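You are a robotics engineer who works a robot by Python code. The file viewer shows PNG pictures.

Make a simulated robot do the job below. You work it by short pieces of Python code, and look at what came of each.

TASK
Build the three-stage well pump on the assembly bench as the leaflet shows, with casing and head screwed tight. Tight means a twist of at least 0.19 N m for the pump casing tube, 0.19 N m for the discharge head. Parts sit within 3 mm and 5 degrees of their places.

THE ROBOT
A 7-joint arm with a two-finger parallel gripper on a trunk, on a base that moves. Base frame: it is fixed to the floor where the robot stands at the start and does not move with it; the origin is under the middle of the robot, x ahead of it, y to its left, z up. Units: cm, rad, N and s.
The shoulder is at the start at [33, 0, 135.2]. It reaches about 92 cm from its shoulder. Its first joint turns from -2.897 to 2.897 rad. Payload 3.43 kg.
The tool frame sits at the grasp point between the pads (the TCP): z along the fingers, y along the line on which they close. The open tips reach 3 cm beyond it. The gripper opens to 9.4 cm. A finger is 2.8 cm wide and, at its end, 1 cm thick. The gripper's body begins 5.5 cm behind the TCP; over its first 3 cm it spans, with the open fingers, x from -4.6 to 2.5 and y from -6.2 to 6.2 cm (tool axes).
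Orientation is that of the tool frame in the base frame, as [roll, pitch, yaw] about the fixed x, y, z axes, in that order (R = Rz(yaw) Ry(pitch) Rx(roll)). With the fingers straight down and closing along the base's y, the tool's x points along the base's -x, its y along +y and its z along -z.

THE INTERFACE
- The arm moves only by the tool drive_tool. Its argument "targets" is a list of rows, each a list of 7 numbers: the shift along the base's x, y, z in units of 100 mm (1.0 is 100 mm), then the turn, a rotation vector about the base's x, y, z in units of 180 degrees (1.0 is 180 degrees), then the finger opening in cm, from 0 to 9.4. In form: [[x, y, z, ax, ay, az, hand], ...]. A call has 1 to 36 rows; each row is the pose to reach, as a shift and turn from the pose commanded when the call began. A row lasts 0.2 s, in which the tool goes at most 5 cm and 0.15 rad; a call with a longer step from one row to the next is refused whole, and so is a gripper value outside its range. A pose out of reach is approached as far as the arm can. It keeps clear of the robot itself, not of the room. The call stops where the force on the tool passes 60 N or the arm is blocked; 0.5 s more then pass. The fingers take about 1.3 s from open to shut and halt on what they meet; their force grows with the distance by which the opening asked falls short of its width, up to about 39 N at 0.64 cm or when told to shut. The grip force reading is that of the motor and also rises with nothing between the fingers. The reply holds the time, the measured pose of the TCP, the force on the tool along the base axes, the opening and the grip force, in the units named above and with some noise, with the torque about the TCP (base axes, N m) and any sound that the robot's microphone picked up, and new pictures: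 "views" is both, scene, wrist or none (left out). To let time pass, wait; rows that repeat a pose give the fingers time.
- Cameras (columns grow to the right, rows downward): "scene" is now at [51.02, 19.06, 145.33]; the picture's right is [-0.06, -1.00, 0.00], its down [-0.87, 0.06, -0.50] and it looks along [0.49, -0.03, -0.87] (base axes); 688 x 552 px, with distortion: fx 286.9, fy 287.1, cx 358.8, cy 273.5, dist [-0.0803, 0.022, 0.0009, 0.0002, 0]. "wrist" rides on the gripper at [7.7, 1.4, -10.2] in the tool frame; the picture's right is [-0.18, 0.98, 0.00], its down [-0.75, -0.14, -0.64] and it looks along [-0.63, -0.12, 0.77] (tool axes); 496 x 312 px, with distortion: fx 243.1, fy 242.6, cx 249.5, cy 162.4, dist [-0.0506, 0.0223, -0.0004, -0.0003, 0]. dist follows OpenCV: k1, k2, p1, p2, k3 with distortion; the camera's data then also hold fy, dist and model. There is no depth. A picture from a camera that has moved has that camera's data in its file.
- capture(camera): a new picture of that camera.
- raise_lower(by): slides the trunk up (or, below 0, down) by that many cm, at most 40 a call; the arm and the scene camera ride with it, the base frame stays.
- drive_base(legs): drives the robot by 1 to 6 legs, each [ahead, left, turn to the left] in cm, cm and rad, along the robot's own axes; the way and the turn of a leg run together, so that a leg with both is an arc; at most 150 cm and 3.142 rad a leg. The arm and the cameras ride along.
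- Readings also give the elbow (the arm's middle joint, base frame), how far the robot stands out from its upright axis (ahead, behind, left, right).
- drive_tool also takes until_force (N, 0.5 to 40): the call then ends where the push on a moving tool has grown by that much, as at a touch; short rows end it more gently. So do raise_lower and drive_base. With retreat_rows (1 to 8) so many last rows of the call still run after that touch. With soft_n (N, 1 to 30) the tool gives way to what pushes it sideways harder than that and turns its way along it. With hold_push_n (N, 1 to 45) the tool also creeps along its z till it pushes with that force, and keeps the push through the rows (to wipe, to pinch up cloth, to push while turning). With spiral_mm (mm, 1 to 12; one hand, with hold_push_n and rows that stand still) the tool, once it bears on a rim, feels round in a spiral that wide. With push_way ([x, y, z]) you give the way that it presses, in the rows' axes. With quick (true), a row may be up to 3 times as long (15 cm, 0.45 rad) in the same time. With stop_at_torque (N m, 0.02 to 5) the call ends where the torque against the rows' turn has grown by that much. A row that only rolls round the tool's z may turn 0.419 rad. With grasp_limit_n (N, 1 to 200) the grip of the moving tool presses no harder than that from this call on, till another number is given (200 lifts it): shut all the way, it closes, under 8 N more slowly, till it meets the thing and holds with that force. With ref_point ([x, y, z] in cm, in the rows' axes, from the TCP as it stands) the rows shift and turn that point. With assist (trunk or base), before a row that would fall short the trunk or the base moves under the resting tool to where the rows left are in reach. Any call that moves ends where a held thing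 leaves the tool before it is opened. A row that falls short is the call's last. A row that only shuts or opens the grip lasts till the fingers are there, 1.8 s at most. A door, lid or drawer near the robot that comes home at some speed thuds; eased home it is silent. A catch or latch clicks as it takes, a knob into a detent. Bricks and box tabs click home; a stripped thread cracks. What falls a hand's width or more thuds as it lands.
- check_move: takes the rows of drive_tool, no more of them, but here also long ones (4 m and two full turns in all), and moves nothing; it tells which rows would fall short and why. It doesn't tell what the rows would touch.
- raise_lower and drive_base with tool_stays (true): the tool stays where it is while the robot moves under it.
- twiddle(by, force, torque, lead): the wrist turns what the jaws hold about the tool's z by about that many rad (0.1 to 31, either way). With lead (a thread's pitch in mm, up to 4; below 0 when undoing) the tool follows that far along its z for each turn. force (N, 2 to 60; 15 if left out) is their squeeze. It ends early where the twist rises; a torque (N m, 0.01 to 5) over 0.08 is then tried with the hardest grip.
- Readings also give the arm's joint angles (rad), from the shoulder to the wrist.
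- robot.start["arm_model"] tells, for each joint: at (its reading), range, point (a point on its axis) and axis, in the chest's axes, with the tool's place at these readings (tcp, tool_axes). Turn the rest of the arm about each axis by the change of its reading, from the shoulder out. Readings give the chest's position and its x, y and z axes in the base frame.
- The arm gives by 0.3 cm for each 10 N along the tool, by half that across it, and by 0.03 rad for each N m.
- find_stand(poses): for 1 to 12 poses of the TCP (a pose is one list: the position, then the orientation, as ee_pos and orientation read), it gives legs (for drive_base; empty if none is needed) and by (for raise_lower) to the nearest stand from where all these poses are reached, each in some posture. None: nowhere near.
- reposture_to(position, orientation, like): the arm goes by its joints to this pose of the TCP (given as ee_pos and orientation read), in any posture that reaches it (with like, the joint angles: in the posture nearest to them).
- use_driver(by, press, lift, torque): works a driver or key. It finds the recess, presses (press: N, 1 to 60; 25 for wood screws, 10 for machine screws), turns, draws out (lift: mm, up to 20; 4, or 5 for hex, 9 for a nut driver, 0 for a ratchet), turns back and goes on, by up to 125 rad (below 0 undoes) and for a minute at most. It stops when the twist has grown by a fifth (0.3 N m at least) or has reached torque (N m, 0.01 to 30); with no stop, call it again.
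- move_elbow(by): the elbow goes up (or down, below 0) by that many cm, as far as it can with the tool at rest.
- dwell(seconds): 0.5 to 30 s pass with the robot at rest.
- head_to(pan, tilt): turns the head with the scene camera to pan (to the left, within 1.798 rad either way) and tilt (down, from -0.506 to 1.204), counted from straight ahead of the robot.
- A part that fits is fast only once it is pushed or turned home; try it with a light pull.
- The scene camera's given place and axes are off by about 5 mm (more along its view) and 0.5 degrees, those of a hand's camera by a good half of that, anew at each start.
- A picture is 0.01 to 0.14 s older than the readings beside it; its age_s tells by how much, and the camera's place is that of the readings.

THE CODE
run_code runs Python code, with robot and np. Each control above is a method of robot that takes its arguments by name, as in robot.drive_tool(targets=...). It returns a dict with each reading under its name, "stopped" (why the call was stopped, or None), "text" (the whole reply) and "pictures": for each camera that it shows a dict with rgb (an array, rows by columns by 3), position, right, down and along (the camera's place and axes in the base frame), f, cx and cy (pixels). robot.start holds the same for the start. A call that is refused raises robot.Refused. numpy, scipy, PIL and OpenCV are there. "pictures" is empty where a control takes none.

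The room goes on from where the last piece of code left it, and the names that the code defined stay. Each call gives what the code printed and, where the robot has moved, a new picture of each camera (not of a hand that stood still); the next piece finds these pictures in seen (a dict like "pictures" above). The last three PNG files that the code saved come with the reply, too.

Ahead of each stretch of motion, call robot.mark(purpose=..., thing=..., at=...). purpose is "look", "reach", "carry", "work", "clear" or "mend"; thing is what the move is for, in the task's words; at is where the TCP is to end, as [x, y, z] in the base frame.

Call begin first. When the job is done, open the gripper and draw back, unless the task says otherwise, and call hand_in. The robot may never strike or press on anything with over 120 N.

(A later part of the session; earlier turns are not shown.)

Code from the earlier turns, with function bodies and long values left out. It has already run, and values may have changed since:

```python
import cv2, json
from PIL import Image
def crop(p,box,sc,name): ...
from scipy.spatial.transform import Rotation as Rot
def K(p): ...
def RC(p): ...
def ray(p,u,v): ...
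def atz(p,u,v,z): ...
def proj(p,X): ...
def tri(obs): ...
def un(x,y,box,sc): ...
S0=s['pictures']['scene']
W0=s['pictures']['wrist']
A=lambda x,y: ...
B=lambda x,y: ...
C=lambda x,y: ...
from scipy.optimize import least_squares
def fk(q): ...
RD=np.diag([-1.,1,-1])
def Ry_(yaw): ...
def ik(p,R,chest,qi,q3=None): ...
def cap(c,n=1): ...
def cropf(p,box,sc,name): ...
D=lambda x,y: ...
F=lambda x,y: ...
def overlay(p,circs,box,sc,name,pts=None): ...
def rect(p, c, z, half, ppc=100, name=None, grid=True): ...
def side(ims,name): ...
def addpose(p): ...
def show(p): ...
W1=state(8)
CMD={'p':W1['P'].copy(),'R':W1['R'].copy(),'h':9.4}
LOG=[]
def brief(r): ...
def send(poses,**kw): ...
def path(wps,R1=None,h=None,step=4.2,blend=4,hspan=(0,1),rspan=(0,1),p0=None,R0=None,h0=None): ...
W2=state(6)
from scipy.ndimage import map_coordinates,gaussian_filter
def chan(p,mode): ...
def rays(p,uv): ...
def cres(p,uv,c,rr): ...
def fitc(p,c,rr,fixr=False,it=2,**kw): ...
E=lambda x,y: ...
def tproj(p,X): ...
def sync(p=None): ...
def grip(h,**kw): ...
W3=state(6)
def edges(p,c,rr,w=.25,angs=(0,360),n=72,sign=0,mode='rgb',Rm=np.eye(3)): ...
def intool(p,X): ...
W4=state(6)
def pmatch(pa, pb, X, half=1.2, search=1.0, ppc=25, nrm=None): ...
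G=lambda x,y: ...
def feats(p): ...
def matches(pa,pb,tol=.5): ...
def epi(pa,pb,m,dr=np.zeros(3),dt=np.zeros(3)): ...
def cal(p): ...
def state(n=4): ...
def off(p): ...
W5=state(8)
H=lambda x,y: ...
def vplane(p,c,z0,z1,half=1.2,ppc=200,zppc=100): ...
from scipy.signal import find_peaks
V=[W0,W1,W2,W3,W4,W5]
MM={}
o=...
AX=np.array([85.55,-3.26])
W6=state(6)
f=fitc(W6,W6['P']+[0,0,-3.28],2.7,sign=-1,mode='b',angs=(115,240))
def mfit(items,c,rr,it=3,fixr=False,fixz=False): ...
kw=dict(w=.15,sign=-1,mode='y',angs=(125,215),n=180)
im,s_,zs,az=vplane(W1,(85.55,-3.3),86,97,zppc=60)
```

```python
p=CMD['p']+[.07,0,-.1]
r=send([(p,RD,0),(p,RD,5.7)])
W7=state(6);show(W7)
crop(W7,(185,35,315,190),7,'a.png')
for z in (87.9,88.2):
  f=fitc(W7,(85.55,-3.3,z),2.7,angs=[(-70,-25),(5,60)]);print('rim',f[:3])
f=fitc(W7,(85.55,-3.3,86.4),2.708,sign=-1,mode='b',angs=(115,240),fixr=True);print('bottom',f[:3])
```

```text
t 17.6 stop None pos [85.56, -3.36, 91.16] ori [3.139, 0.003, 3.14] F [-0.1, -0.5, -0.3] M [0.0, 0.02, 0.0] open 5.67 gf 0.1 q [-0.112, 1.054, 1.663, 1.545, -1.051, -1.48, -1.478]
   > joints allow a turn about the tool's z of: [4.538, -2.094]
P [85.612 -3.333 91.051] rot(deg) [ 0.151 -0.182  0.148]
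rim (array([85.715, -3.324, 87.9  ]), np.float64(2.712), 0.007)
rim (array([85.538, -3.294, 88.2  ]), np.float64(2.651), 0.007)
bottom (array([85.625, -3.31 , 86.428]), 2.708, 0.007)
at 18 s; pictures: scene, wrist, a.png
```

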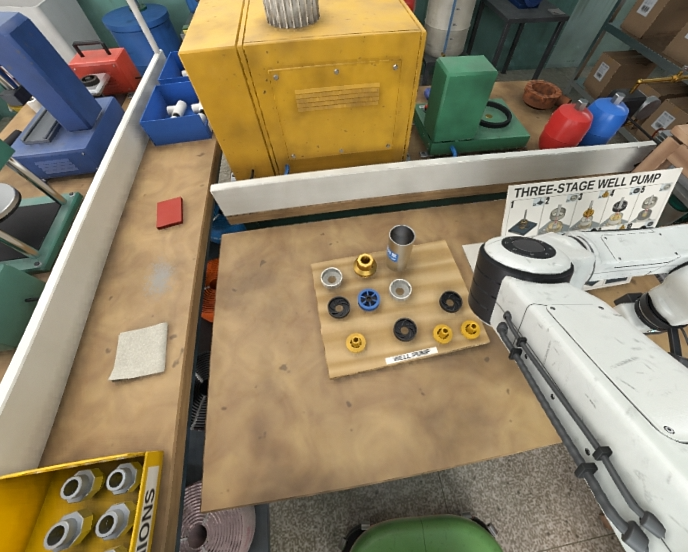

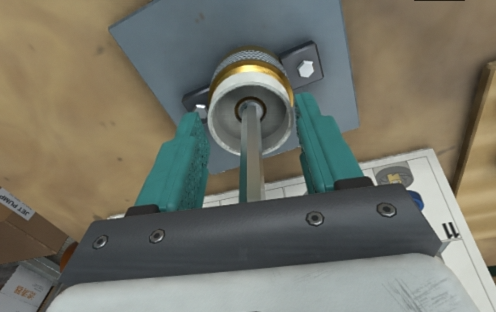

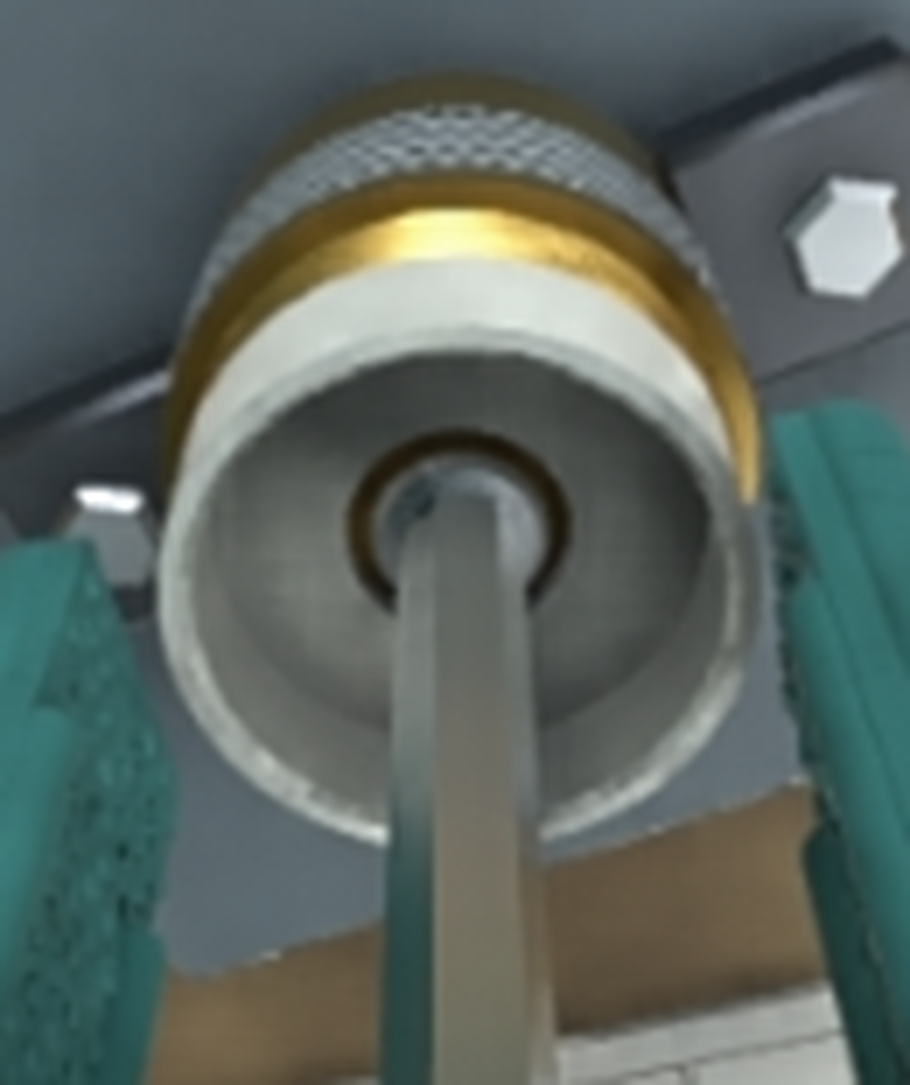

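```python
AX=np.array([85.61,-3.31])
I=lambda x,y:un(x,y,(420,15),8)
print(tri([(W4,*I(410,252)),(W1,*F(461,826)),(S0,*A(846,585))]))
side([rect(W4,(91.15,21.2),83.75,1.6,120),rect(W1,(91.15,21.2),83.75,1.6,120),rect(W1,(90.55,28),83.75,1.6,120)],'a.png')
def hexfit(p,c,ri=.53,ro=.78,a0=None):
    # dark hexagonal hole in a bright hub face
    ppc=60;im=rect(p,c[:2],c[2],1.2,ppc,grid=False).astype(float)[...,:2].mean(2);n=im.shape[0];g=(np.arange(n)+.5)/ppc-1.2
    Y,X=np.meshgrid(-g,-g);best=None
    for a in (np.radians([0,20,40]) if a0 is None else [a0]):
        v=np.array([0,0,a,ri,.04,im.min(),im.max()])
        for k in range(3):
            m=np.hypot(X-v[0],Y-v[1])<ro
            def f(v):
                d=np.max([(X[m]-v[0])*np.cos(v[2]+np.pi/6+i*np.pi/3)+(Y[m]-v[1])*np.sin(v[2]+np.pi/6+i*np.pi/3) for i in range(6)],0)-v[3]
                return v[5]+(v[6]-v[5])*.5*(1+np.tanh(d/v[4]))-im[m]
            o=least_squares(f,v,x_scale=[.1,.1,.1,.1,.02,20,20]);v=o.x
        if best is None or o.cost<best[0]: best=(o.cost,v)
    v=best[1];return np.array([c[0]+v[0],c[1]+v[1],c[2]]),round(np.degrees(v[2])%60,1),round(v[3],3)
print(hexfit(W4,(91.15,21.2,83.75)),hexfit(W1,(91.15,21.2,83.75)),hexfit(W1,(90.55,28,83.75)))
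```

```text
(array([91.1  , 21.145, 84.112]), [0.11, 0.09, 0.15])
(array([91.322, 21.56 , 83.75 ]), np.float64(27.7), np.float64(0.493)) (array([91.235, 21.356, 83.75 ]), np.float64(28.6), np.float64(0.475)) (array([90.639, 28.19 , 83.75 ]), np.float64(1.9), np.float64(0.488))
at 18 s; pictures: a.png
```

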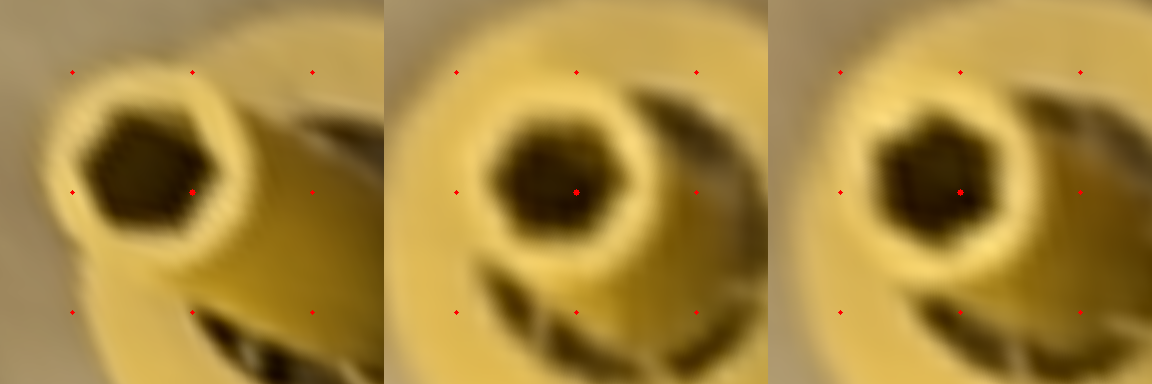

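```python
def RZ(d): return Ry_(np.radians(d))
def leave_to(thing,at,wps,R,h,zc,**kw):
    ps=path([[*CMD['p'][:2],zc]]+wps,R,h,blend=3,**kw)
    robot.mark(purpose="reach",thing=thing,at=[float(v) for v in at]);return send(ps)
r=leave_to("first impeller",[91.2,21.25,85.9],[[90.5,18,95],[91.2,21.25,89.5]],RZ(15),3.6,103,rspan=(.25,.95),hspan=(.3,.7))
W8=state(6);show(W8)
for z in (83.75,84): print(hexfit(W8,(91.2,21.25,z)))
rect(W8,(91.2,21.25),83.9,3,130,'a.png')
S3=cap('scene',6);crop(S3,(525,300,640,395),8,'b.png')
```

```text
t 20.6 stop None pos [91.17, 21.19, 89.48] ori [-3.141, 0.003, -2.879] F [0.1, 0.1, -0.1] M [0.03, -0.01, -0.02] open 3.56 gf 0.0 q [-0.822, 1.091, 1.859, 1.763, -1.035, -1.41, -1.312]
   > joints allow a turn about the tool's z of: [4.538, -2.443]
P [91.112 21.31  89.438] rot(deg) [-0.072 -0.267 15.158]
(array([91.245, 21.381, 83.75 ]), np.float64(27.8), np.float64(0.504))
(array([91.119, 21.369, 84.   ]), np.float64(27.8), np.float64(0.496))
at 21 s; pictures: scene, wrist, a.png, b.png
```

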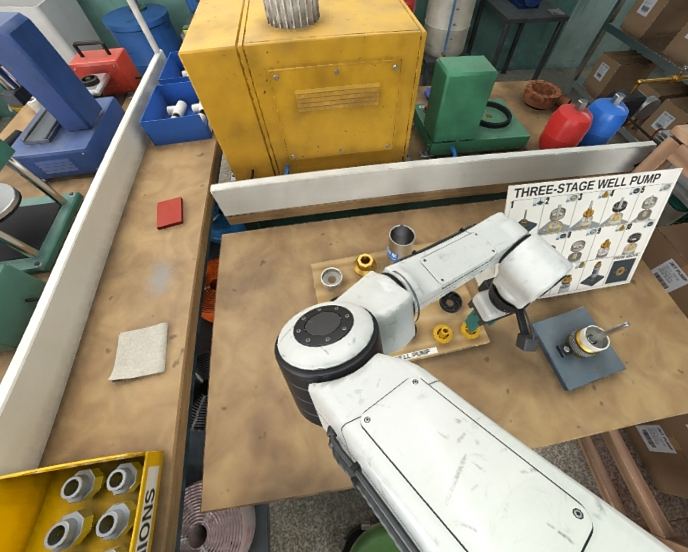

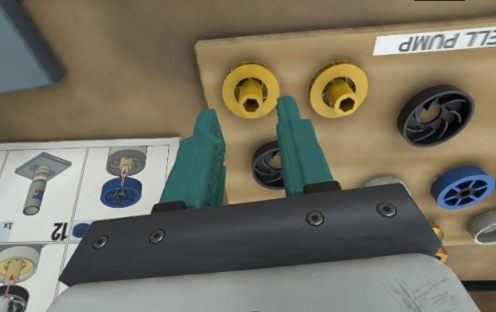

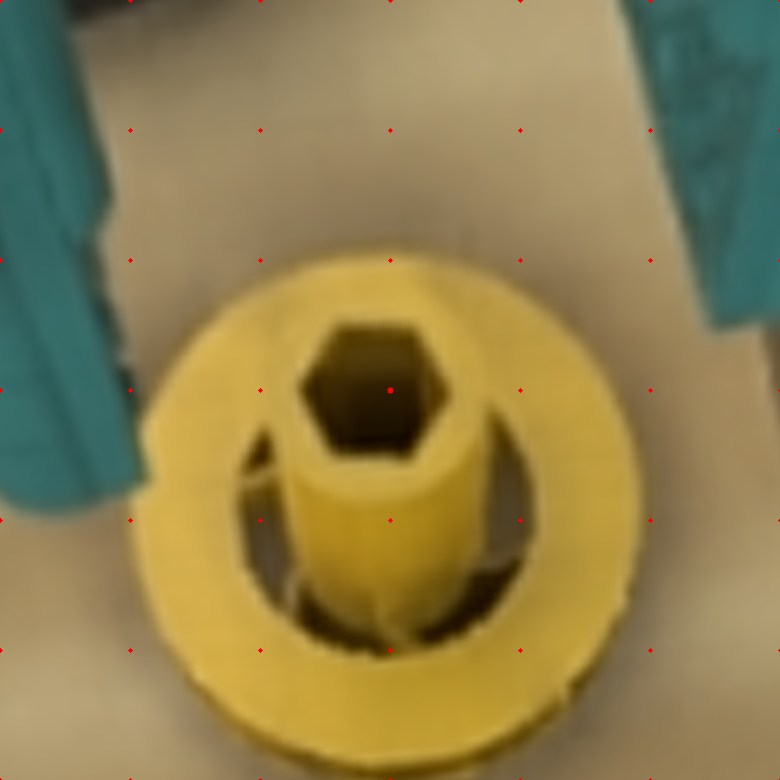

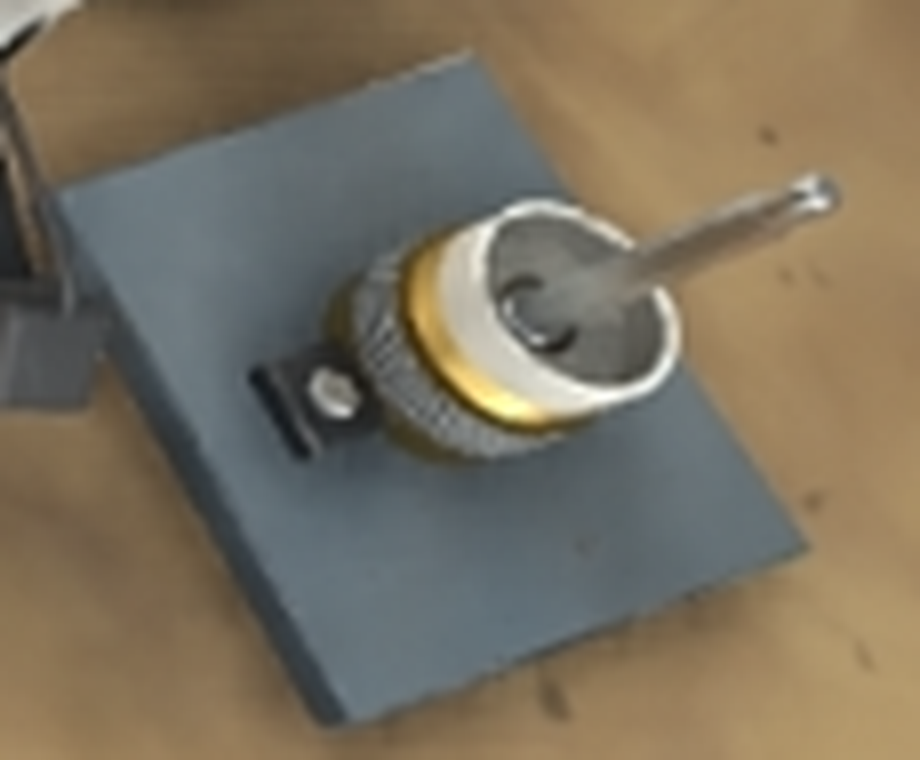

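```python
print('impM',hexfit(W8,(90.55,28.2,83.95)))
def pick(P,R,h,lim=20,step=2.5):
    ps=path([P],R,h,step=step);return send(ps+[(ps[-1][0],R,0)],grasp_limit_n=lim)
r=pick([91.18,21.41,86.03],RZ(15),3.0,25)
W9=state(6);show(W9)
for z in (83.75,83.95,84.15):
    f=hexfit(W9,(91.15,21.35,z));print(f,intool(W9,f[0]))
crop(W9,(205,70,300,170),9,'a.png')
```

```text
impM (array([90.536, 28.141, 83.95 ]), np.float64(2.2), np.float64(0.501))
t 22.0 stop None pos [91.2, 21.47, 86.1] ori [3.141, 0.001, -2.881] F [-0.5, 0.4, -0.2] M [0.0, 0.01, -0.03] open 1.58 gf 16.8 q [-0.817, 1.051, 1.899, 1.688, -1.0, -1.349, -1.279]
   > joints allow a turn about the tool's z of: [4.538, -2.443]
P [91.277 21.475 86.069] rot(deg) [ 0.048 -0.148 15.08 ]
(array([91.34 , 21.439, 83.75 ]), np.float64(31.3), np.float64(0.495)) [-0.046 -0.053  2.319]
(array([91.213, 21.429, 83.95 ]), np.float64(31.6), np.float64(0.487)) [ 0.079 -0.03   2.119]
(array([91.088, 21.418, 84.15 ]), np.float64(31.3), np.float64(0.479)) [ 0.202 -0.007  1.918]
at 22 s; pictures: scene, wrist, a.png
```

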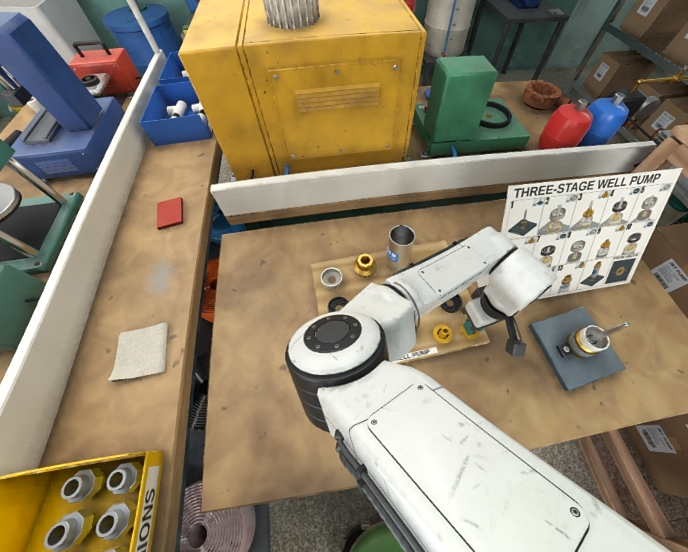

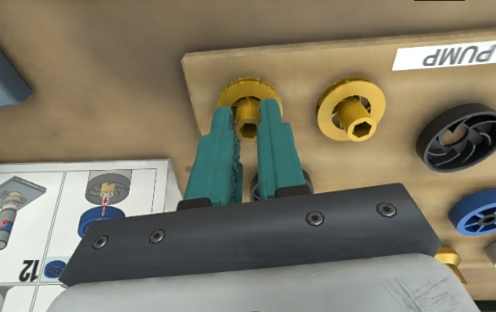

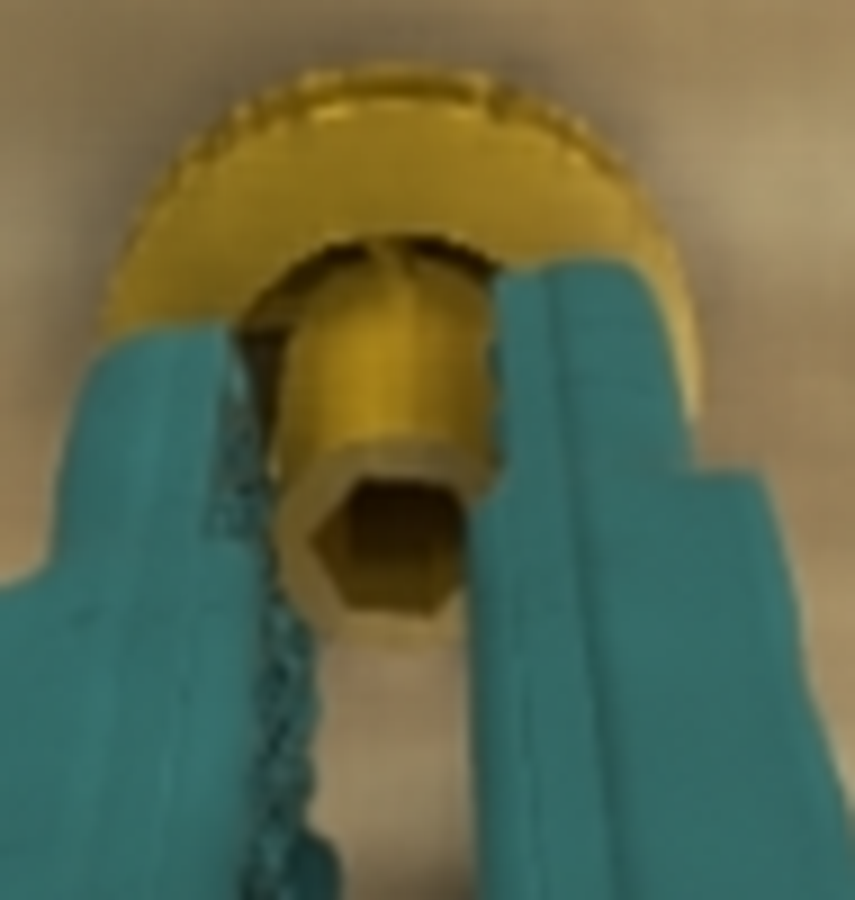

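```python
rect(W9,(91.21,21.43),83.95,1.5,200,'b.png')
print('impM',hexfit(W9,(90.55,28.2,83.95)))
robot.mark(purpose="carry",thing="first impeller",at=[85.65,-3.27,91.4])
p0=CMD['p']
r=send(path([p0+[0,0,5],[87.5,6,103.5],[85.65,-3.27,103.5],[85.65,-3.27,102.2]],RZ(-.5),0,blend=6,rspan=(.1,.85)))
W10=state(6);show(W10)
crop(W10,(200,0,300,150),7,'a.png')
def shaftlat(p,za,zb,c=None):
    c=AX if c is None else c
    im,s_,zs,az=vplane(p,c,za,zb);pr=im.astype(float).mean(0);g=np.linalg.norm(gaussian_filter(pr,(4,0),order=(1,0)),axis=1)
    pk,_=find_peaks(g,height=.5);print('az',round(az,1),za,[(round(float(s_[i]),3),round(float(g[i]),1)) for i in pk if abs(s_[i])<.85])
shaftlat(W10,88,90);shaftlat(W10,90,92)
f=fitc(W10,(*AX,88),2.7,sign=-1,mode='b',angs=(30,300));print(f[:3])
for p in (W9,W10):
    f=fitc(p,p['P']+[0,0,-4.9],2.2,sign=-1,mode='y',angs=(120,240),fixr=True);print(f[:3],intool(p,f[0]))
```

```text
impM (array([90.67 , 28.158, 83.95 ]), np.float64(2.1), np.float64(0.507))
t 24.8 stop None pos [85.59, -3.39, 102.27] ori [3.141, 0.002, 3.134] F [-1.4, 0.0, 0.1] M [-0.01, 0.03, 0.02] open 1.55 gf 23.8 q [-0.108, 1.194, 1.539, 1.695, -1.199, -1.646, -1.55]
   > joints allow a turn about the tool's z of: [4.538, -1.571]
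P [ 85.584  -3.498 102.198] rot(deg) [ 0.031 -0.209 -0.392]
az -8.9 88 [(0.737, 1.4), (0.492, 3.0), (-0.292, 0.7), (-0.643, 1.6)]
az -8.9 90 [(0.792, 0.7), (0.462, 0.6)]
(array([85.491, -3.366, 88.   ]), np.float64(2.778), 0.047)
(array([91.414, 21.415, 80.767]), 2.2, 0.007) [-0.103 -0.098  5.302]
(array([85.62 , -3.57 , 97.079]), 2.2, 0.004) [-0.018 -0.074  5.118]
at 25 s; pictures: scene, wrist, b.png, a.png
```

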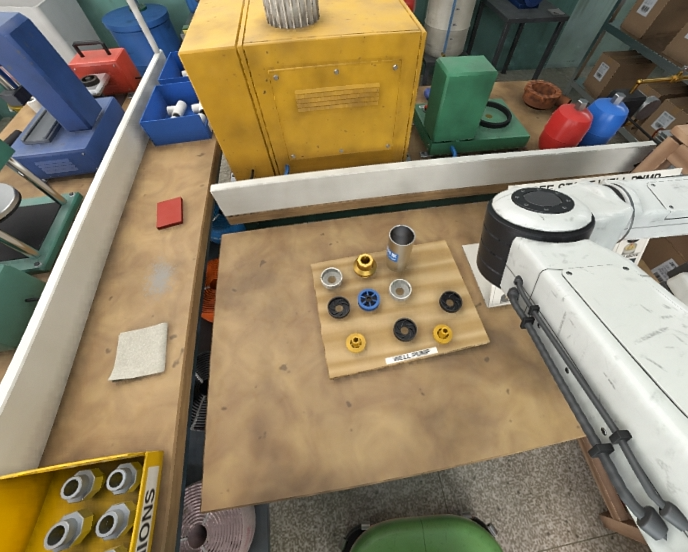

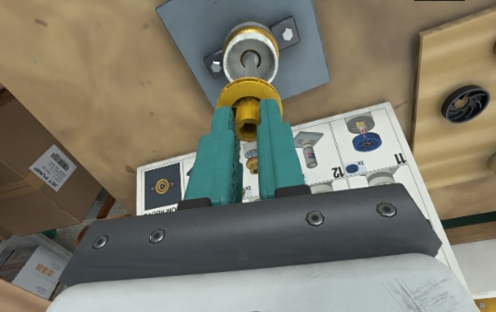

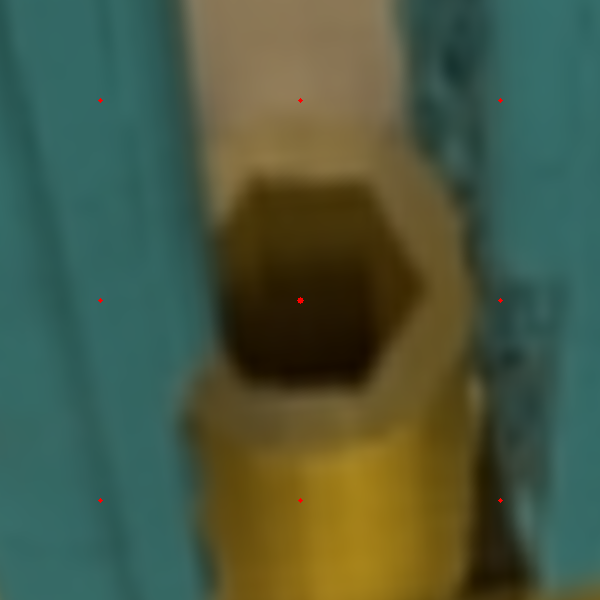

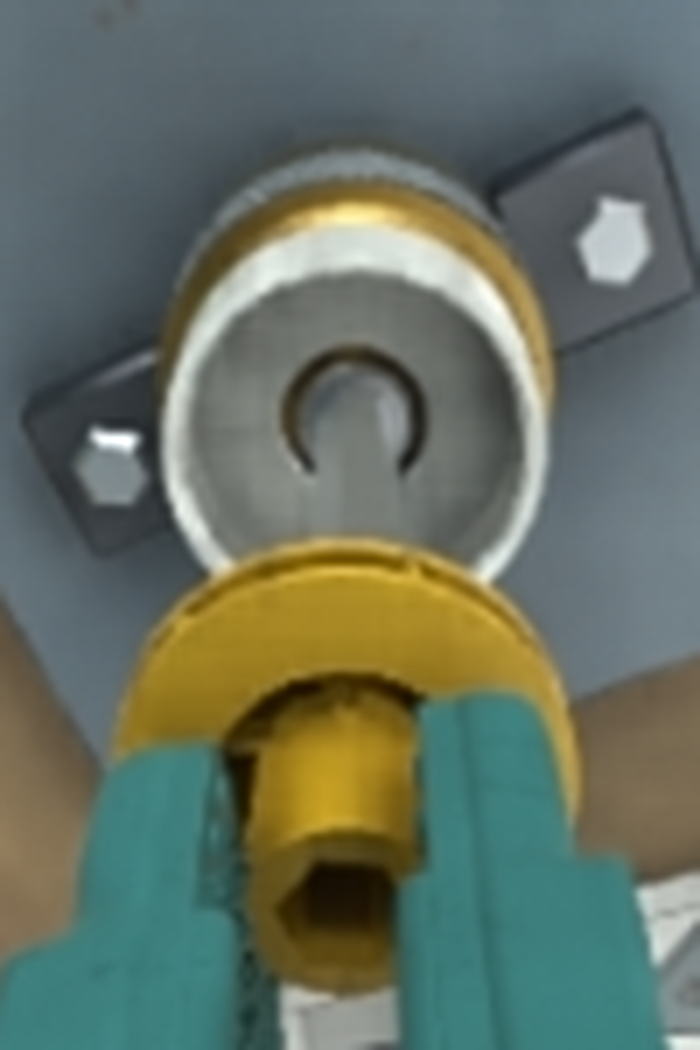

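```python
def tm(a,b,ppc):
    m=cv2.matchTemplate(b.astype('f4'),a.astype('f4'),cv2.TM_CCOEFF_NORMED);_,v,_,l=cv2.minMaxLoc(m);c=(m.shape[0]-1)/2
    return np.array([-(l[1]-c)/ppc,-(l[0]-c)/ppc]),v
B1=np.array([84.79,1.10]);B2=np.array([86.77,-7.61])
T1=rect(W4,B1,83.3,.72,100,grid=False);T2=rect(W4,B2,83.3,.72,100,grid=False)
def bolts(p,zb):
    out=[]
    for T,b in((T1,B1),(T2,B2)):
        d,v=tm(T,rect(p,b,83.3,1.32,100,grid=False),100)
        out.append((atz(p,*proj(p,np.r_[b+d,83.3])[0],zb)[:2]-(b-(B1+B2)/2),round(v,2)))
    return out
for zb in (83.3,83.5,83.7):
    print(zb)
    for n,p in dict(W1=W1,W4=W4,W5=W5,W6=W6,W7=W7,W10=W10).items(): print('  ',n,bolts(p,zb))
f=fitc(W10,(*AX,88),2.42,w=.15,sign=1,mode='g',angs=(45,295),it=3);print(f[:3])
f=fitc(W7,(*AX,88),2.42,w=.15,sign=1,mode='g',angs=(45,295),it=3);print(f[:3])
f=fitc(W10,(*AX,86.4),1.1,w=.12,sign=1,mode='g',angs=(45,295),it=3);print(f[:3])
f=fitc(W7,(*AX,86.4),1.1,w=.12,sign=1,mode='g',angs=(45,295),it=3);print(f[:3])
```

```text
83.3
   W1 [(array([85.64 , -3.465]), 0.96), (array([85.64 , -3.505]), 0.79)]
   W4 [(array([85.78 , -3.255]), 1.0), (array([85.78 , -3.255]), 1.0)]
   W5 [(array([85.72 , -3.305]), 0.99), (array([85.71 , -3.395]), 0.92)]
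   W6 [(array([85.79 , -3.225]), 0.98), (array([85.79 , -3.355]), 0.52)]
   W7 [(array([85.74 , -3.255]), 0.98), (array([85.71 , -3.345]), 0.68)]
   W10 [(array([85.79 , -3.385]), 0.99), (array([85.77 , -3.405]), 0.97)]
83.5
   W1 [(array([85.618, -3.427]), 0.96), (array([85.608, -3.425]), 0.79)]
   W4 [(array([85.746, -3.273]), 1.0), (array([85.732, -3.212]), 1.0)]
   W5 [(array([85.659, -3.33 ]), 0.99), (array([85.631, -3.342]), 0.92)]
   W6 [(array([85.713, -3.258]), 0.98), (array([85.691, -3.292]), 0.52)]
   W7 [(array([85.663, -3.29 ]), 0.98), (array([85.611, -3.282]), 0.68)]
   W10 [(array([85.742, -3.406]), 0.99), (array([85.709, -3.366]), 0.97)]
83.7
   W1 [(array([85.596, -3.39 ]), 0.96), (array([85.577, -3.345]), 0.79)]
   W4 [(array([85.712, -3.29 ]), 1.0), (array([85.685, -3.17 ]), 1.0)]
   W5 [(array([85.597, -3.355]), 0.99), (array([85.552, -3.289]), 0.92)]
   W6 [(array([85.636, -3.292]), 0.98), (array([85.593, -3.228]), 0.52)]
   W7 [(array([85.586, -3.324]), 0.98), (array([85.513, -3.219]), 0.68)]
   W10 [(array([85.694, -3.427]), 0.99), (array([85.647, -3.327]), 0.97)]
(array([85.645, -3.4  , 88.   ]), np.float64(2.416), 0.018)
(array([85.553, -3.306, 88.   ]), np.float64(2.396), 0.015)
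(array([85.705, -3.41 , 86.4  ]), np.float64(1.085), 0.008)
(array([85.666, -3.32 , 86.4  ]), np.float64(1.082), 0.005)
at 25 s; pictures: none, as the robot has not moved
```

```python
ZB=83.53
xy=CMD['p'][:2]+[.11,.14]
r=send(path([[*xy,101.9],[*xy,97.5]],None,0,step=.3,blend=.1),until_force=4)
W11=state(6);show(W11);print(bolts(W11,ZB))
crop(W11,(200,20,300,170),7,'a.png')
```

```text
t 27.5 stop stopped in row 11: the force on the tool changed by as much as was asked; the commanded pose now lies on the row's line, as far along as the tool got pos [85.77, -3.22, 99.83] ori [-3.141, -0.007, 3.135] F [-1.5, -0.1, -0.2] M [-0.01, 0.04, -0.02] open 1.55 gf 23.3 q [-0.117, 1.171, 1.576, 1.665, -1.178, -1.604, -1.527]
   > joints allow a turn about the tool's z of: [4.538, -1.745]
   > stopped in row 11: the force on the tool changed by as much as was asked; the commanded pose now lies on the row's line, as far along as the tool got
P [85.711 -3.244 99.861] rot(deg) [ 0.013  0.365 -0.418]
[(array([85.574, -3.349]), 0.98), (array([85.567, -3.324]), 0.98)]
at 27 s; pictures: scene, wrist, a.png
```

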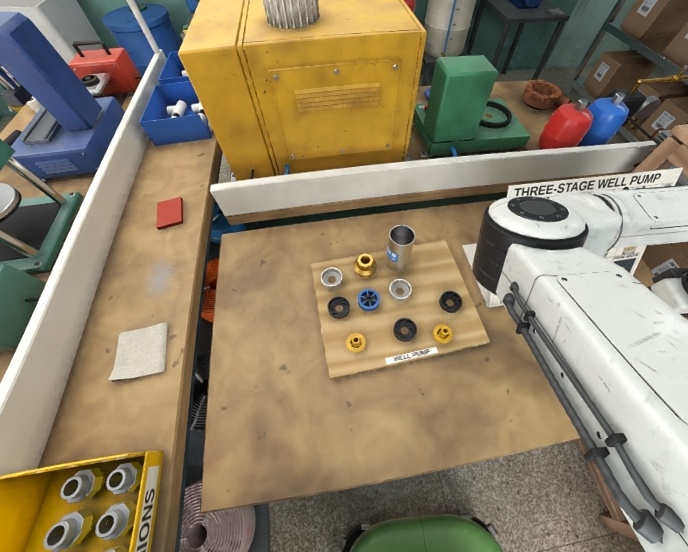

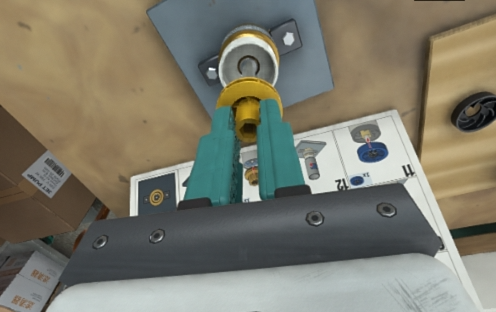

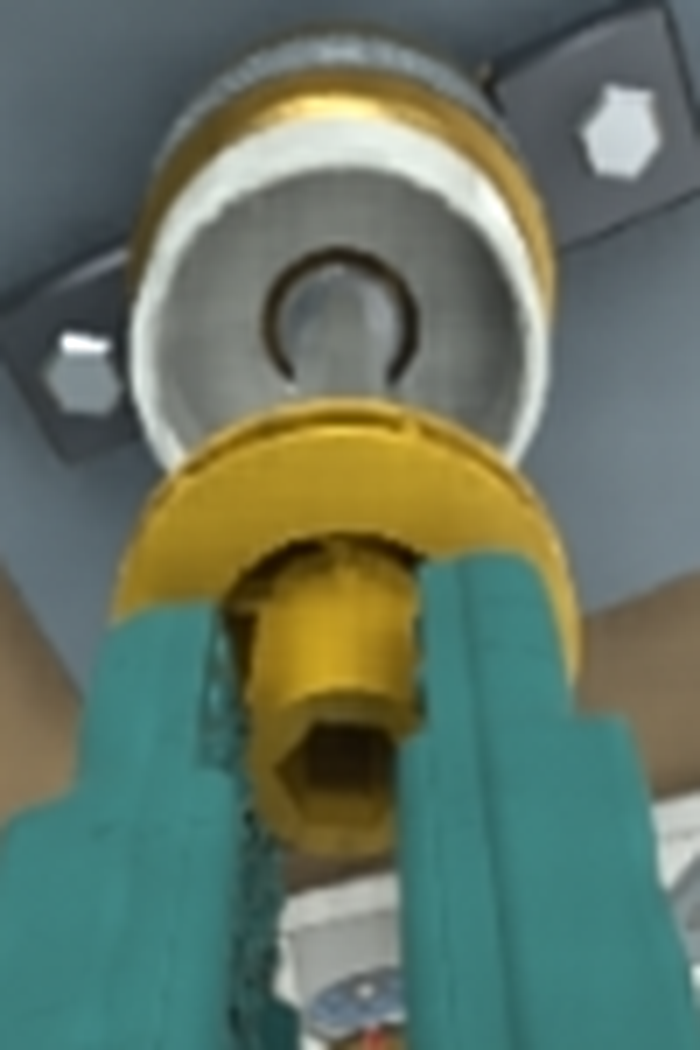

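```python
robot.mark(purpose="work",thing="first impeller",at=[85.65,-3.27,91.4])
r=send([(CMD['p'],CMD['R'],0)]*2,hold_push_n=6,spiral_mm=1.5)
W12=state(6);show(W12);print(bolts(W12,ZB))
crop(W12,(190,30,310,200),6,'a.png')
```

```text
t 40.2 stop None pos [85.66, -3.31, 91.87] ori [-3.139, 0.021, 3.135] F [-1.0, -0.7, 0.1] M [0.02, 0.04, 0.0] open 1.55 gf 23.6 q [-0.12, 1.058, 1.655, 1.574, -1.035, -1.496, -1.482]
   > mean force: [-1.83, -0.15, 0.98]
   > joints allow a turn about the tool's z of: [4.538, -2.094]
   > the tool went since the first touch: [-0.08, 0.01, -5.93]
P [85.608 -3.245 91.841] rot(deg) [-0.214 -1.142 -0.407]
[(array([85.643, -3.35 ]), 0.99), (array([85.608, -3.331]), 0.85)]
at 40 s; pictures: scene, wrist, a.png
```

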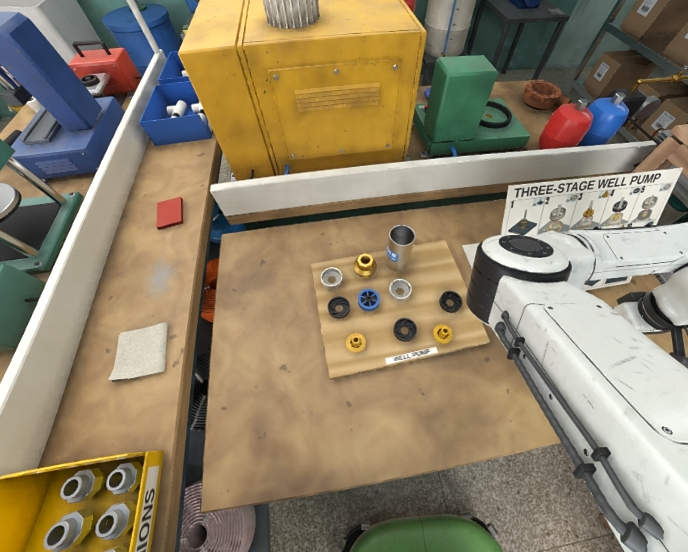

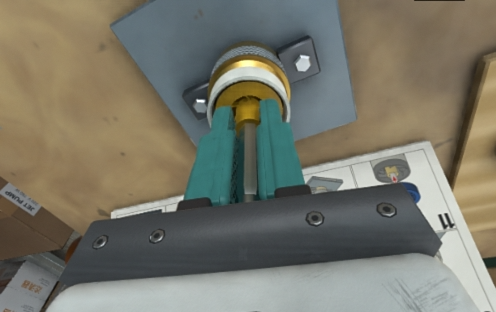

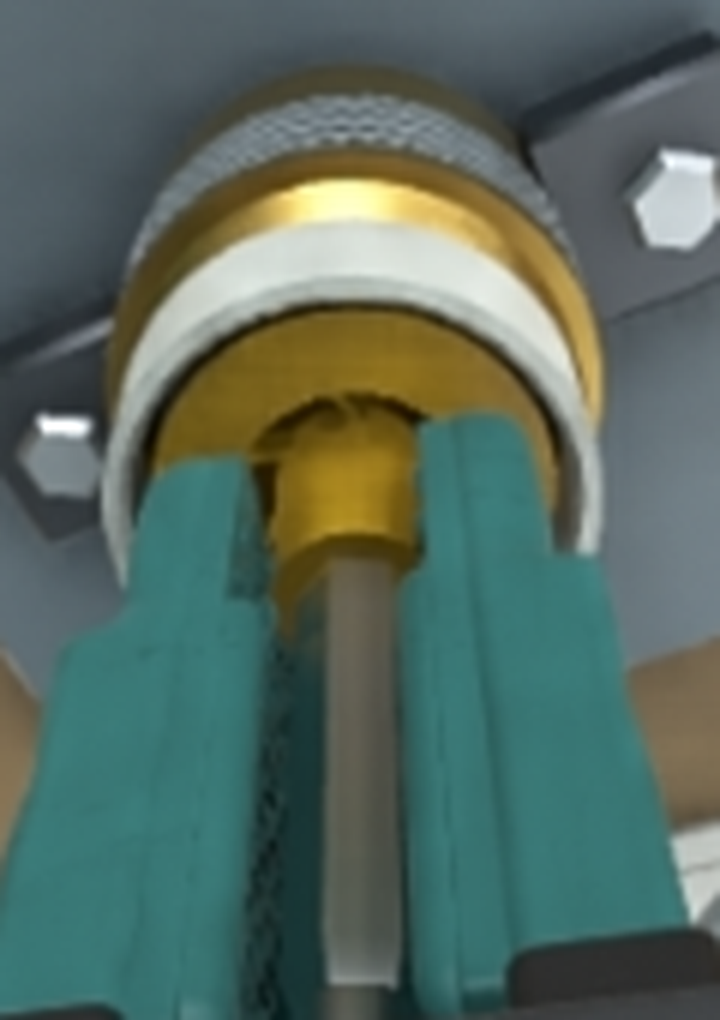

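```python
r=send(path([[*CMD['p'][:2],91.1]],None,0,step=.15),until_force=4)
W13=state(6);show(W13);print(bolts(W13,ZB))
crop(W13,(190,30,310,200),6,'a.png')
for p,c in ((W2,(98.4,24.6,82.3)),(W4,(98.4,24.6,82.3)),(W10,(98.4,24.6,82.3)),(W1,(98.4,24.6,82.3))):
    print(proj(p,np.array(c)))
side([rect(p,(98.4,24.6),82.3,3.5,60) for p in (W1,W2,W10)],'b.png')
```

```text
t 41.6 stop stopped in row 4: the force on the tool changed by as much as was asked; the commanded pose now lies on the row's line, as far along as the tool got pos [85.68, -3.27, 91.63] ori [-3.139, 0.021, 3.135] F [-1.4, -0.1, 2.0] M [0.02, 0.02, 0.0] open 1.55 gf 23.0 q [-0.12, 1.054, 1.655, 1.571, -1.031, -1.494, -1.478]
   > joints allow a turn about the tool's z of: [4.538, -2.094]
   > stopped in row 4: the force on the tool changed by as much as was asked; the commanded pose now lies on the row's line, as far along as the tool got
P [85.569 -3.178 91.583] rot(deg) [-0.135 -1.097 -0.461]
[(array([85.582, -3.271]), 0.98), (array([85.557, -3.231]), 0.85)]
[[229.033 -16.351]]
[[466.572  94.794]]
[[464.825 105.185]]
[[356.581  73.895]]
at 42 s; pictures: scene, wrist, a.png, b.png
```

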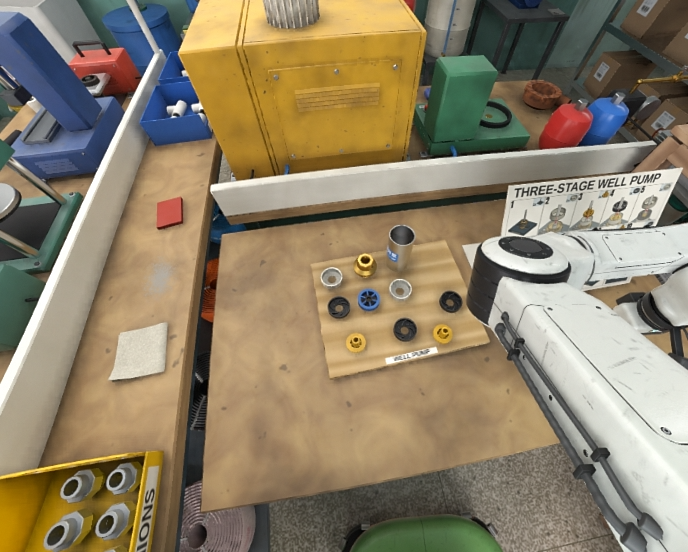

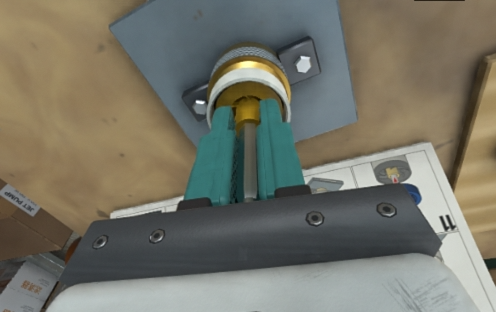

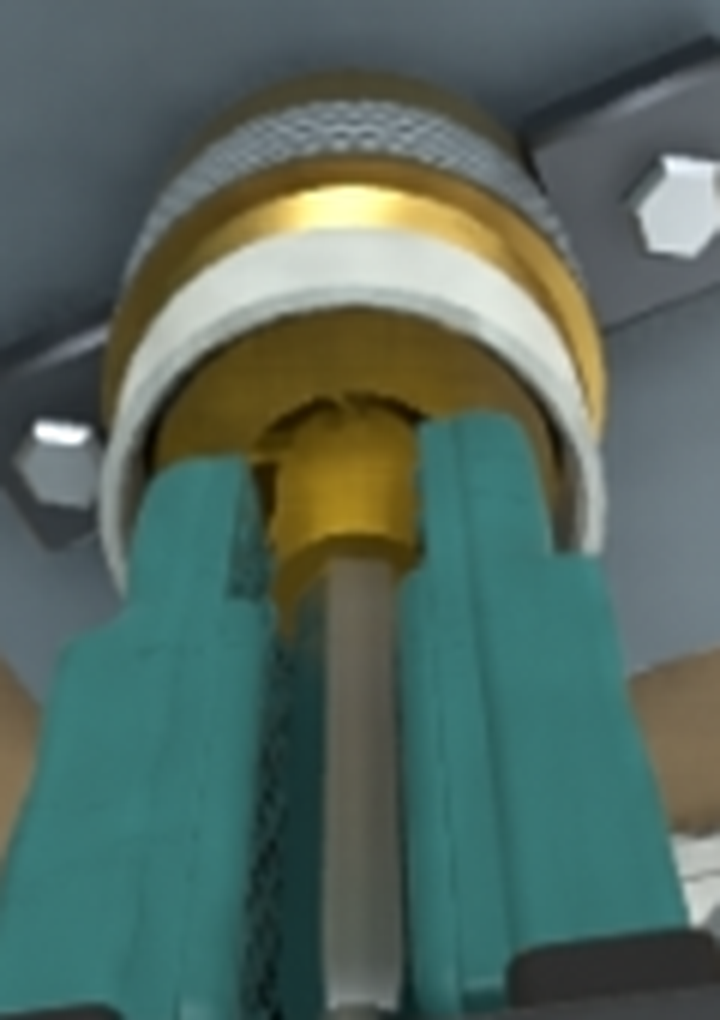

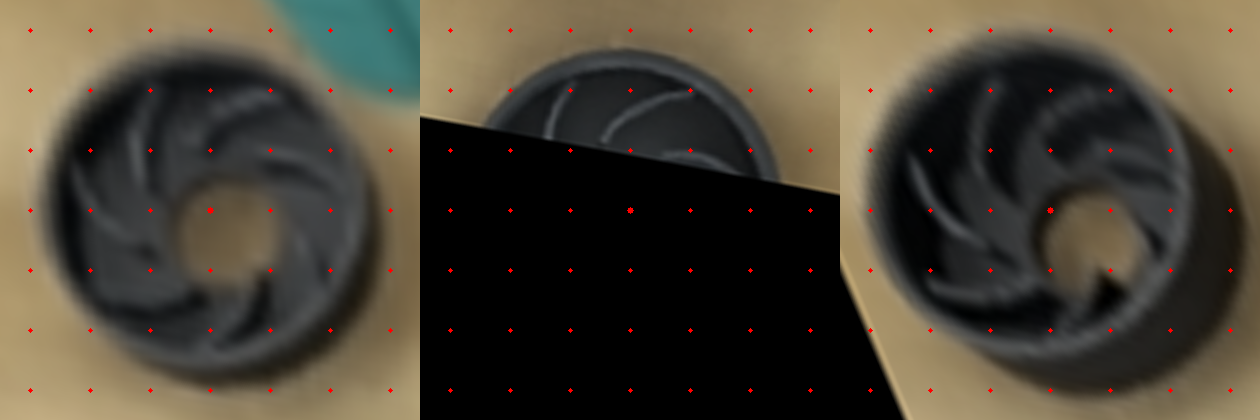

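```python
def release(thing,h,zc):
    robot.mark(purpose="clear",thing=thing,at=[float(CMD['p'][0]),float(CMD['p'][1]),zc]);return grip(h)
release("first impeller",2.6,101)
r=leave_to("first diffuser",[98.4,24.8,84.6],[[96,20,95],[98.4,24.8,88]],RD,7.2,103,rspan=(0,.5),hspan=(0,.6))
W14=state(6);show(W14)
def dif(p,c):
    kw=dict(sign=1,mode='y',w=.3,it=3)
    f=fitc(p,(*c,82.45),2.7,angs=(-85,75),**kw);g=fitc(p,(*c,81.3),2.7,angs=(105,240),**kw)
    print('top',f[:3],intool(p,f[0]),'bottom',g[:3],intool(p,g[0]));return f,g
dif(W14,(98.4,24.7));crop(W14,(195,45,305,155),8,'a.png')
S3=cap('scene',6);crop(S3,(525,300,640,395),8,'b.png')
```

```text
t 42.4 stop None pos [85.75, -3.2, 91.52] ori [-3.139, 0.021, 3.135] F [0.4, 0.6, -0.3] M [0.05, 0.02, 0.03] open 2.57 gf 0.1 q [-0.119, 1.054, 1.655, 1.566, -1.031, -1.492, -1.475]
   > mean force: [-1.18, 0.02, 0.57]
   > joints allow a turn about the tool's z of: [4.538, -2.094]
t 45.6 stop None pos [98.47, 24.92, 87.95] ori [3.141, 0.007, 3.138] F [-1.1, -0.2, -0.1] M [-0.03, -0.01, 0.01] open 7.21 gf 0.1 q [-0.782, 1.103, 1.791, 1.494, -1.101, -1.337, -0.812]
   > joints allow a turn about the tool's z of: [3.84, -2.793]
P [98.532 24.909 88.046] rot(deg) [ 0.169 -0.371 -0.01 ]
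top (array([98.398, 24.702, 82.45 ]), np.float64(2.706), 0.004) [ 0.17  -0.223  5.595] bottom (array([98.27 , 24.719, 81.3  ]), np.float64(2.583), 0.013) [ 0.305 -0.21   6.744]
at 46 s; pictures: scene, wrist, a.png, b.png
```

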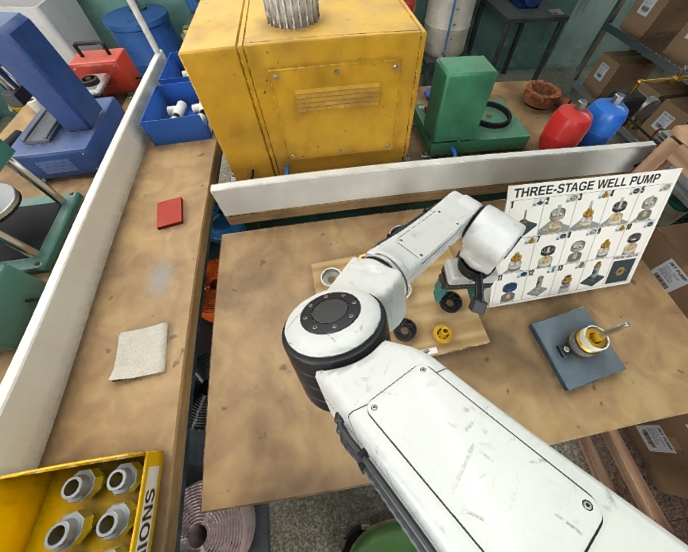

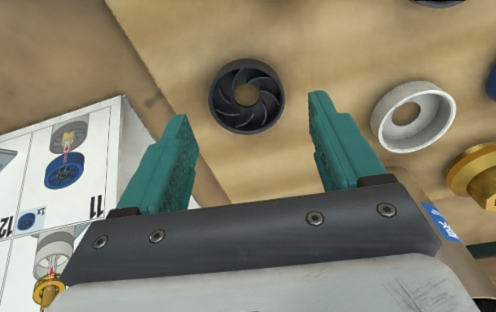

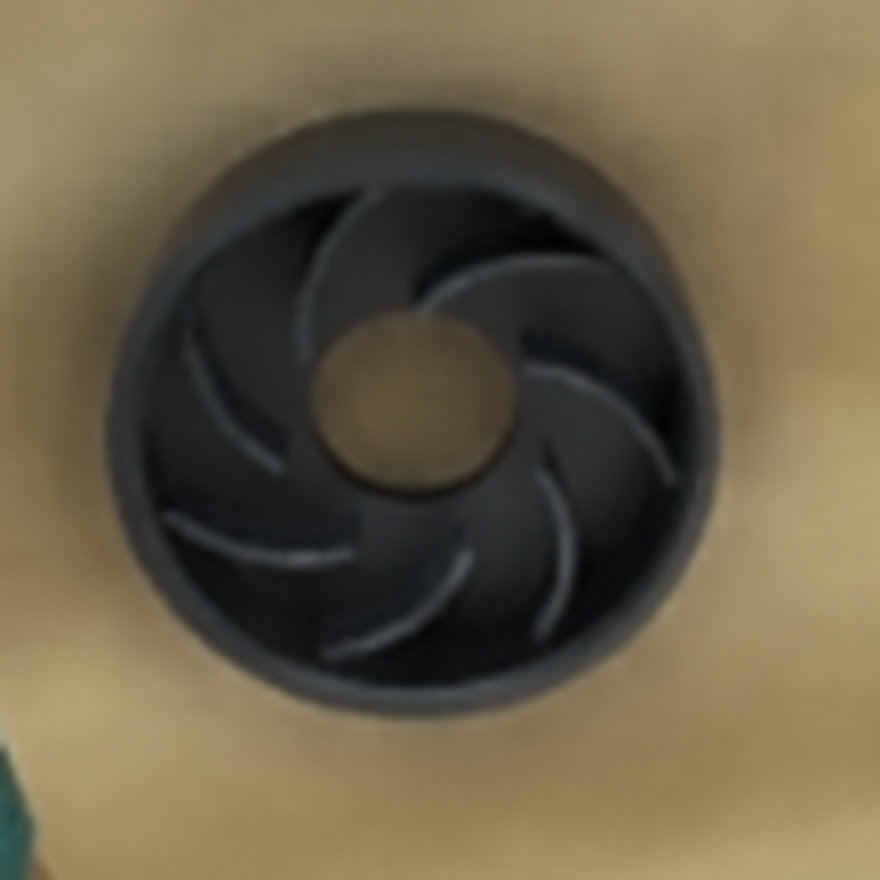

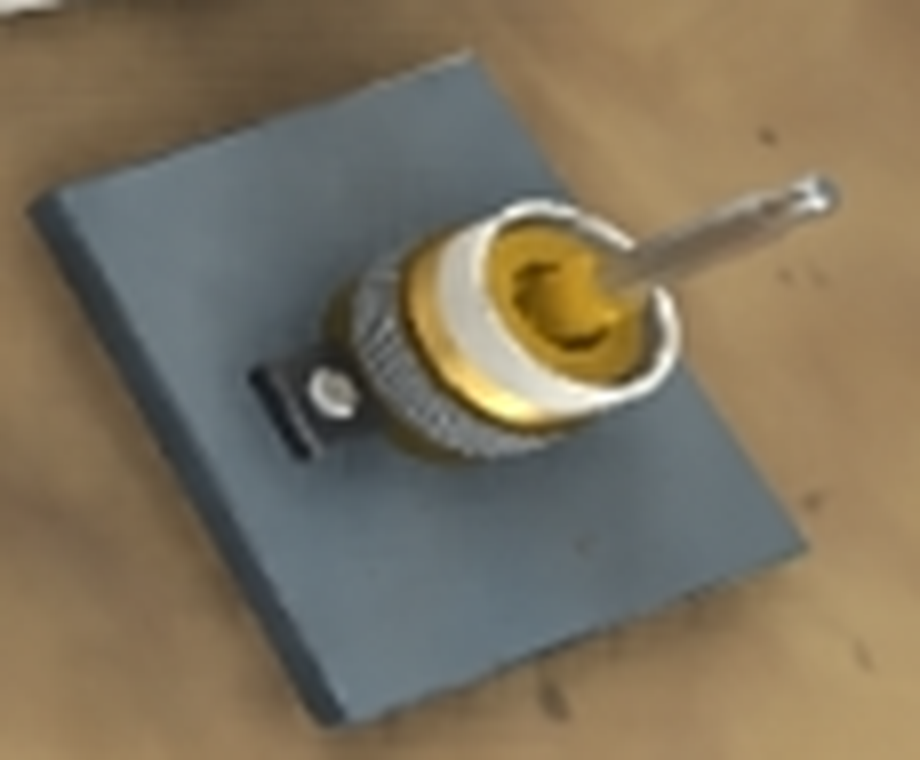

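```python
def resync(p,a=.7):
    m=(p['P']+np.array(LOG[-1]['ee_pos']))/2;Rm=Rot.from_matrix([p['R'],Rot.from_euler('xyz',LOG[-1]['orientation']).as_matrix()]).mean().as_matrix()
    CMD['p']=CMD['p']+a*(m-CMD['p']);CMD['R']=Rot.from_rotvec(a*Rot.from_matrix(Rm@CMD['R'].T).as_rotvec()).as_matrix()@CMD['R']
resync(W14)
r=pick([98.4,24.77,84.58],RD,6.8,20)
W15=state(6);show(W15)
f=fitc(W15,(98.4,24.7,82.45),2.7,angs=(-80,60),sign=1,mode='y',w=.3,it=3);print(f[:3],intool(W15,f[0]));HT=intool(W15,f[0])
f=fitc(W15,(98.4,24.7,81.2),.95,sign=-1,mode='y',w=.2,it=3);print('hole',f[:3],intool(W15,f[0]))
assert 5.1<r['opening']<5.4 and abs(HT[0])<.3
def carry(thing,zend,zseat,R=RD,ztop=103,lift=5,d=(0,0),via=None):
    xy=AX-(R@np.r_[HT[:2],0])[:2]+d
    robot.mark(purpose="carry",thing=thing,at=[float(xy[0]),float(xy[1]),zseat]);p0=CMD['p']
    u=(p0[:2]-xy)/np.linalg.norm(p0[:2]-xy)
    return send(path([p0+[0,0,lift]]+(via or [])+[[*(xy+u*9),ztop],[*xy,ztop],[*xy,zend]],R,0,blend=6,rspan=(.1,.85)))
r=carry("first diffuser",101,91.3,ztop=102.5)
W16=state(6);show(W16);print(bolts(W16,ZB),W16['P']+W16['R']@HT)
crop(W16,(190,10,310,180),6,'a.png')
```

```text
t 47.4 stop None pos [98.33, 24.92, 84.71] ori [3.14, 0.002, -3.133] F [0.8, -0.2, -0.2] M [0.02, 0.02, -0.02] open 5.27 gf 13.2 q [-0.773, 1.049, 1.806, 1.426, -1.065, -1.295, -0.789]
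   > joints allow a turn about the tool's z of: [3.84, -2.793]
P [98.38  24.881 84.715] rot(deg) [ 0.169 -0.068  0.525]
(array([98.481, 24.8  , 82.45 ]), np.float64(2.718), 0.004) [-0.098 -0.088  2.265]
hole (array([98.467, 24.784, 81.2  ]), np.float64(0.915), 0.026) [-0.082 -0.109  3.515]
t 50.3 stop None pos [85.34, -3.31, 101.11] ori [3.14, 0.002, -3.133] F [-0.1, -0.8, 0.0] M [0.02, 0.01, 0.01] open 5.23 gf 18.6 q [-0.113, 1.162, 1.539, 1.691, -1.166, -1.648, -1.555]
   > joints allow a turn about the tool's z of: [4.538, -1.571]
P [ 85.41   -3.235 101.074] rot(deg) [ 0.094 -0.117  0.577]
[(array([85.632, -3.28 ]), 0.99), (array([85.626, -3.229]), 0.99)] [85.513 -3.319 98.809]
at 50 s; pictures: scene, wrist, a.png
```

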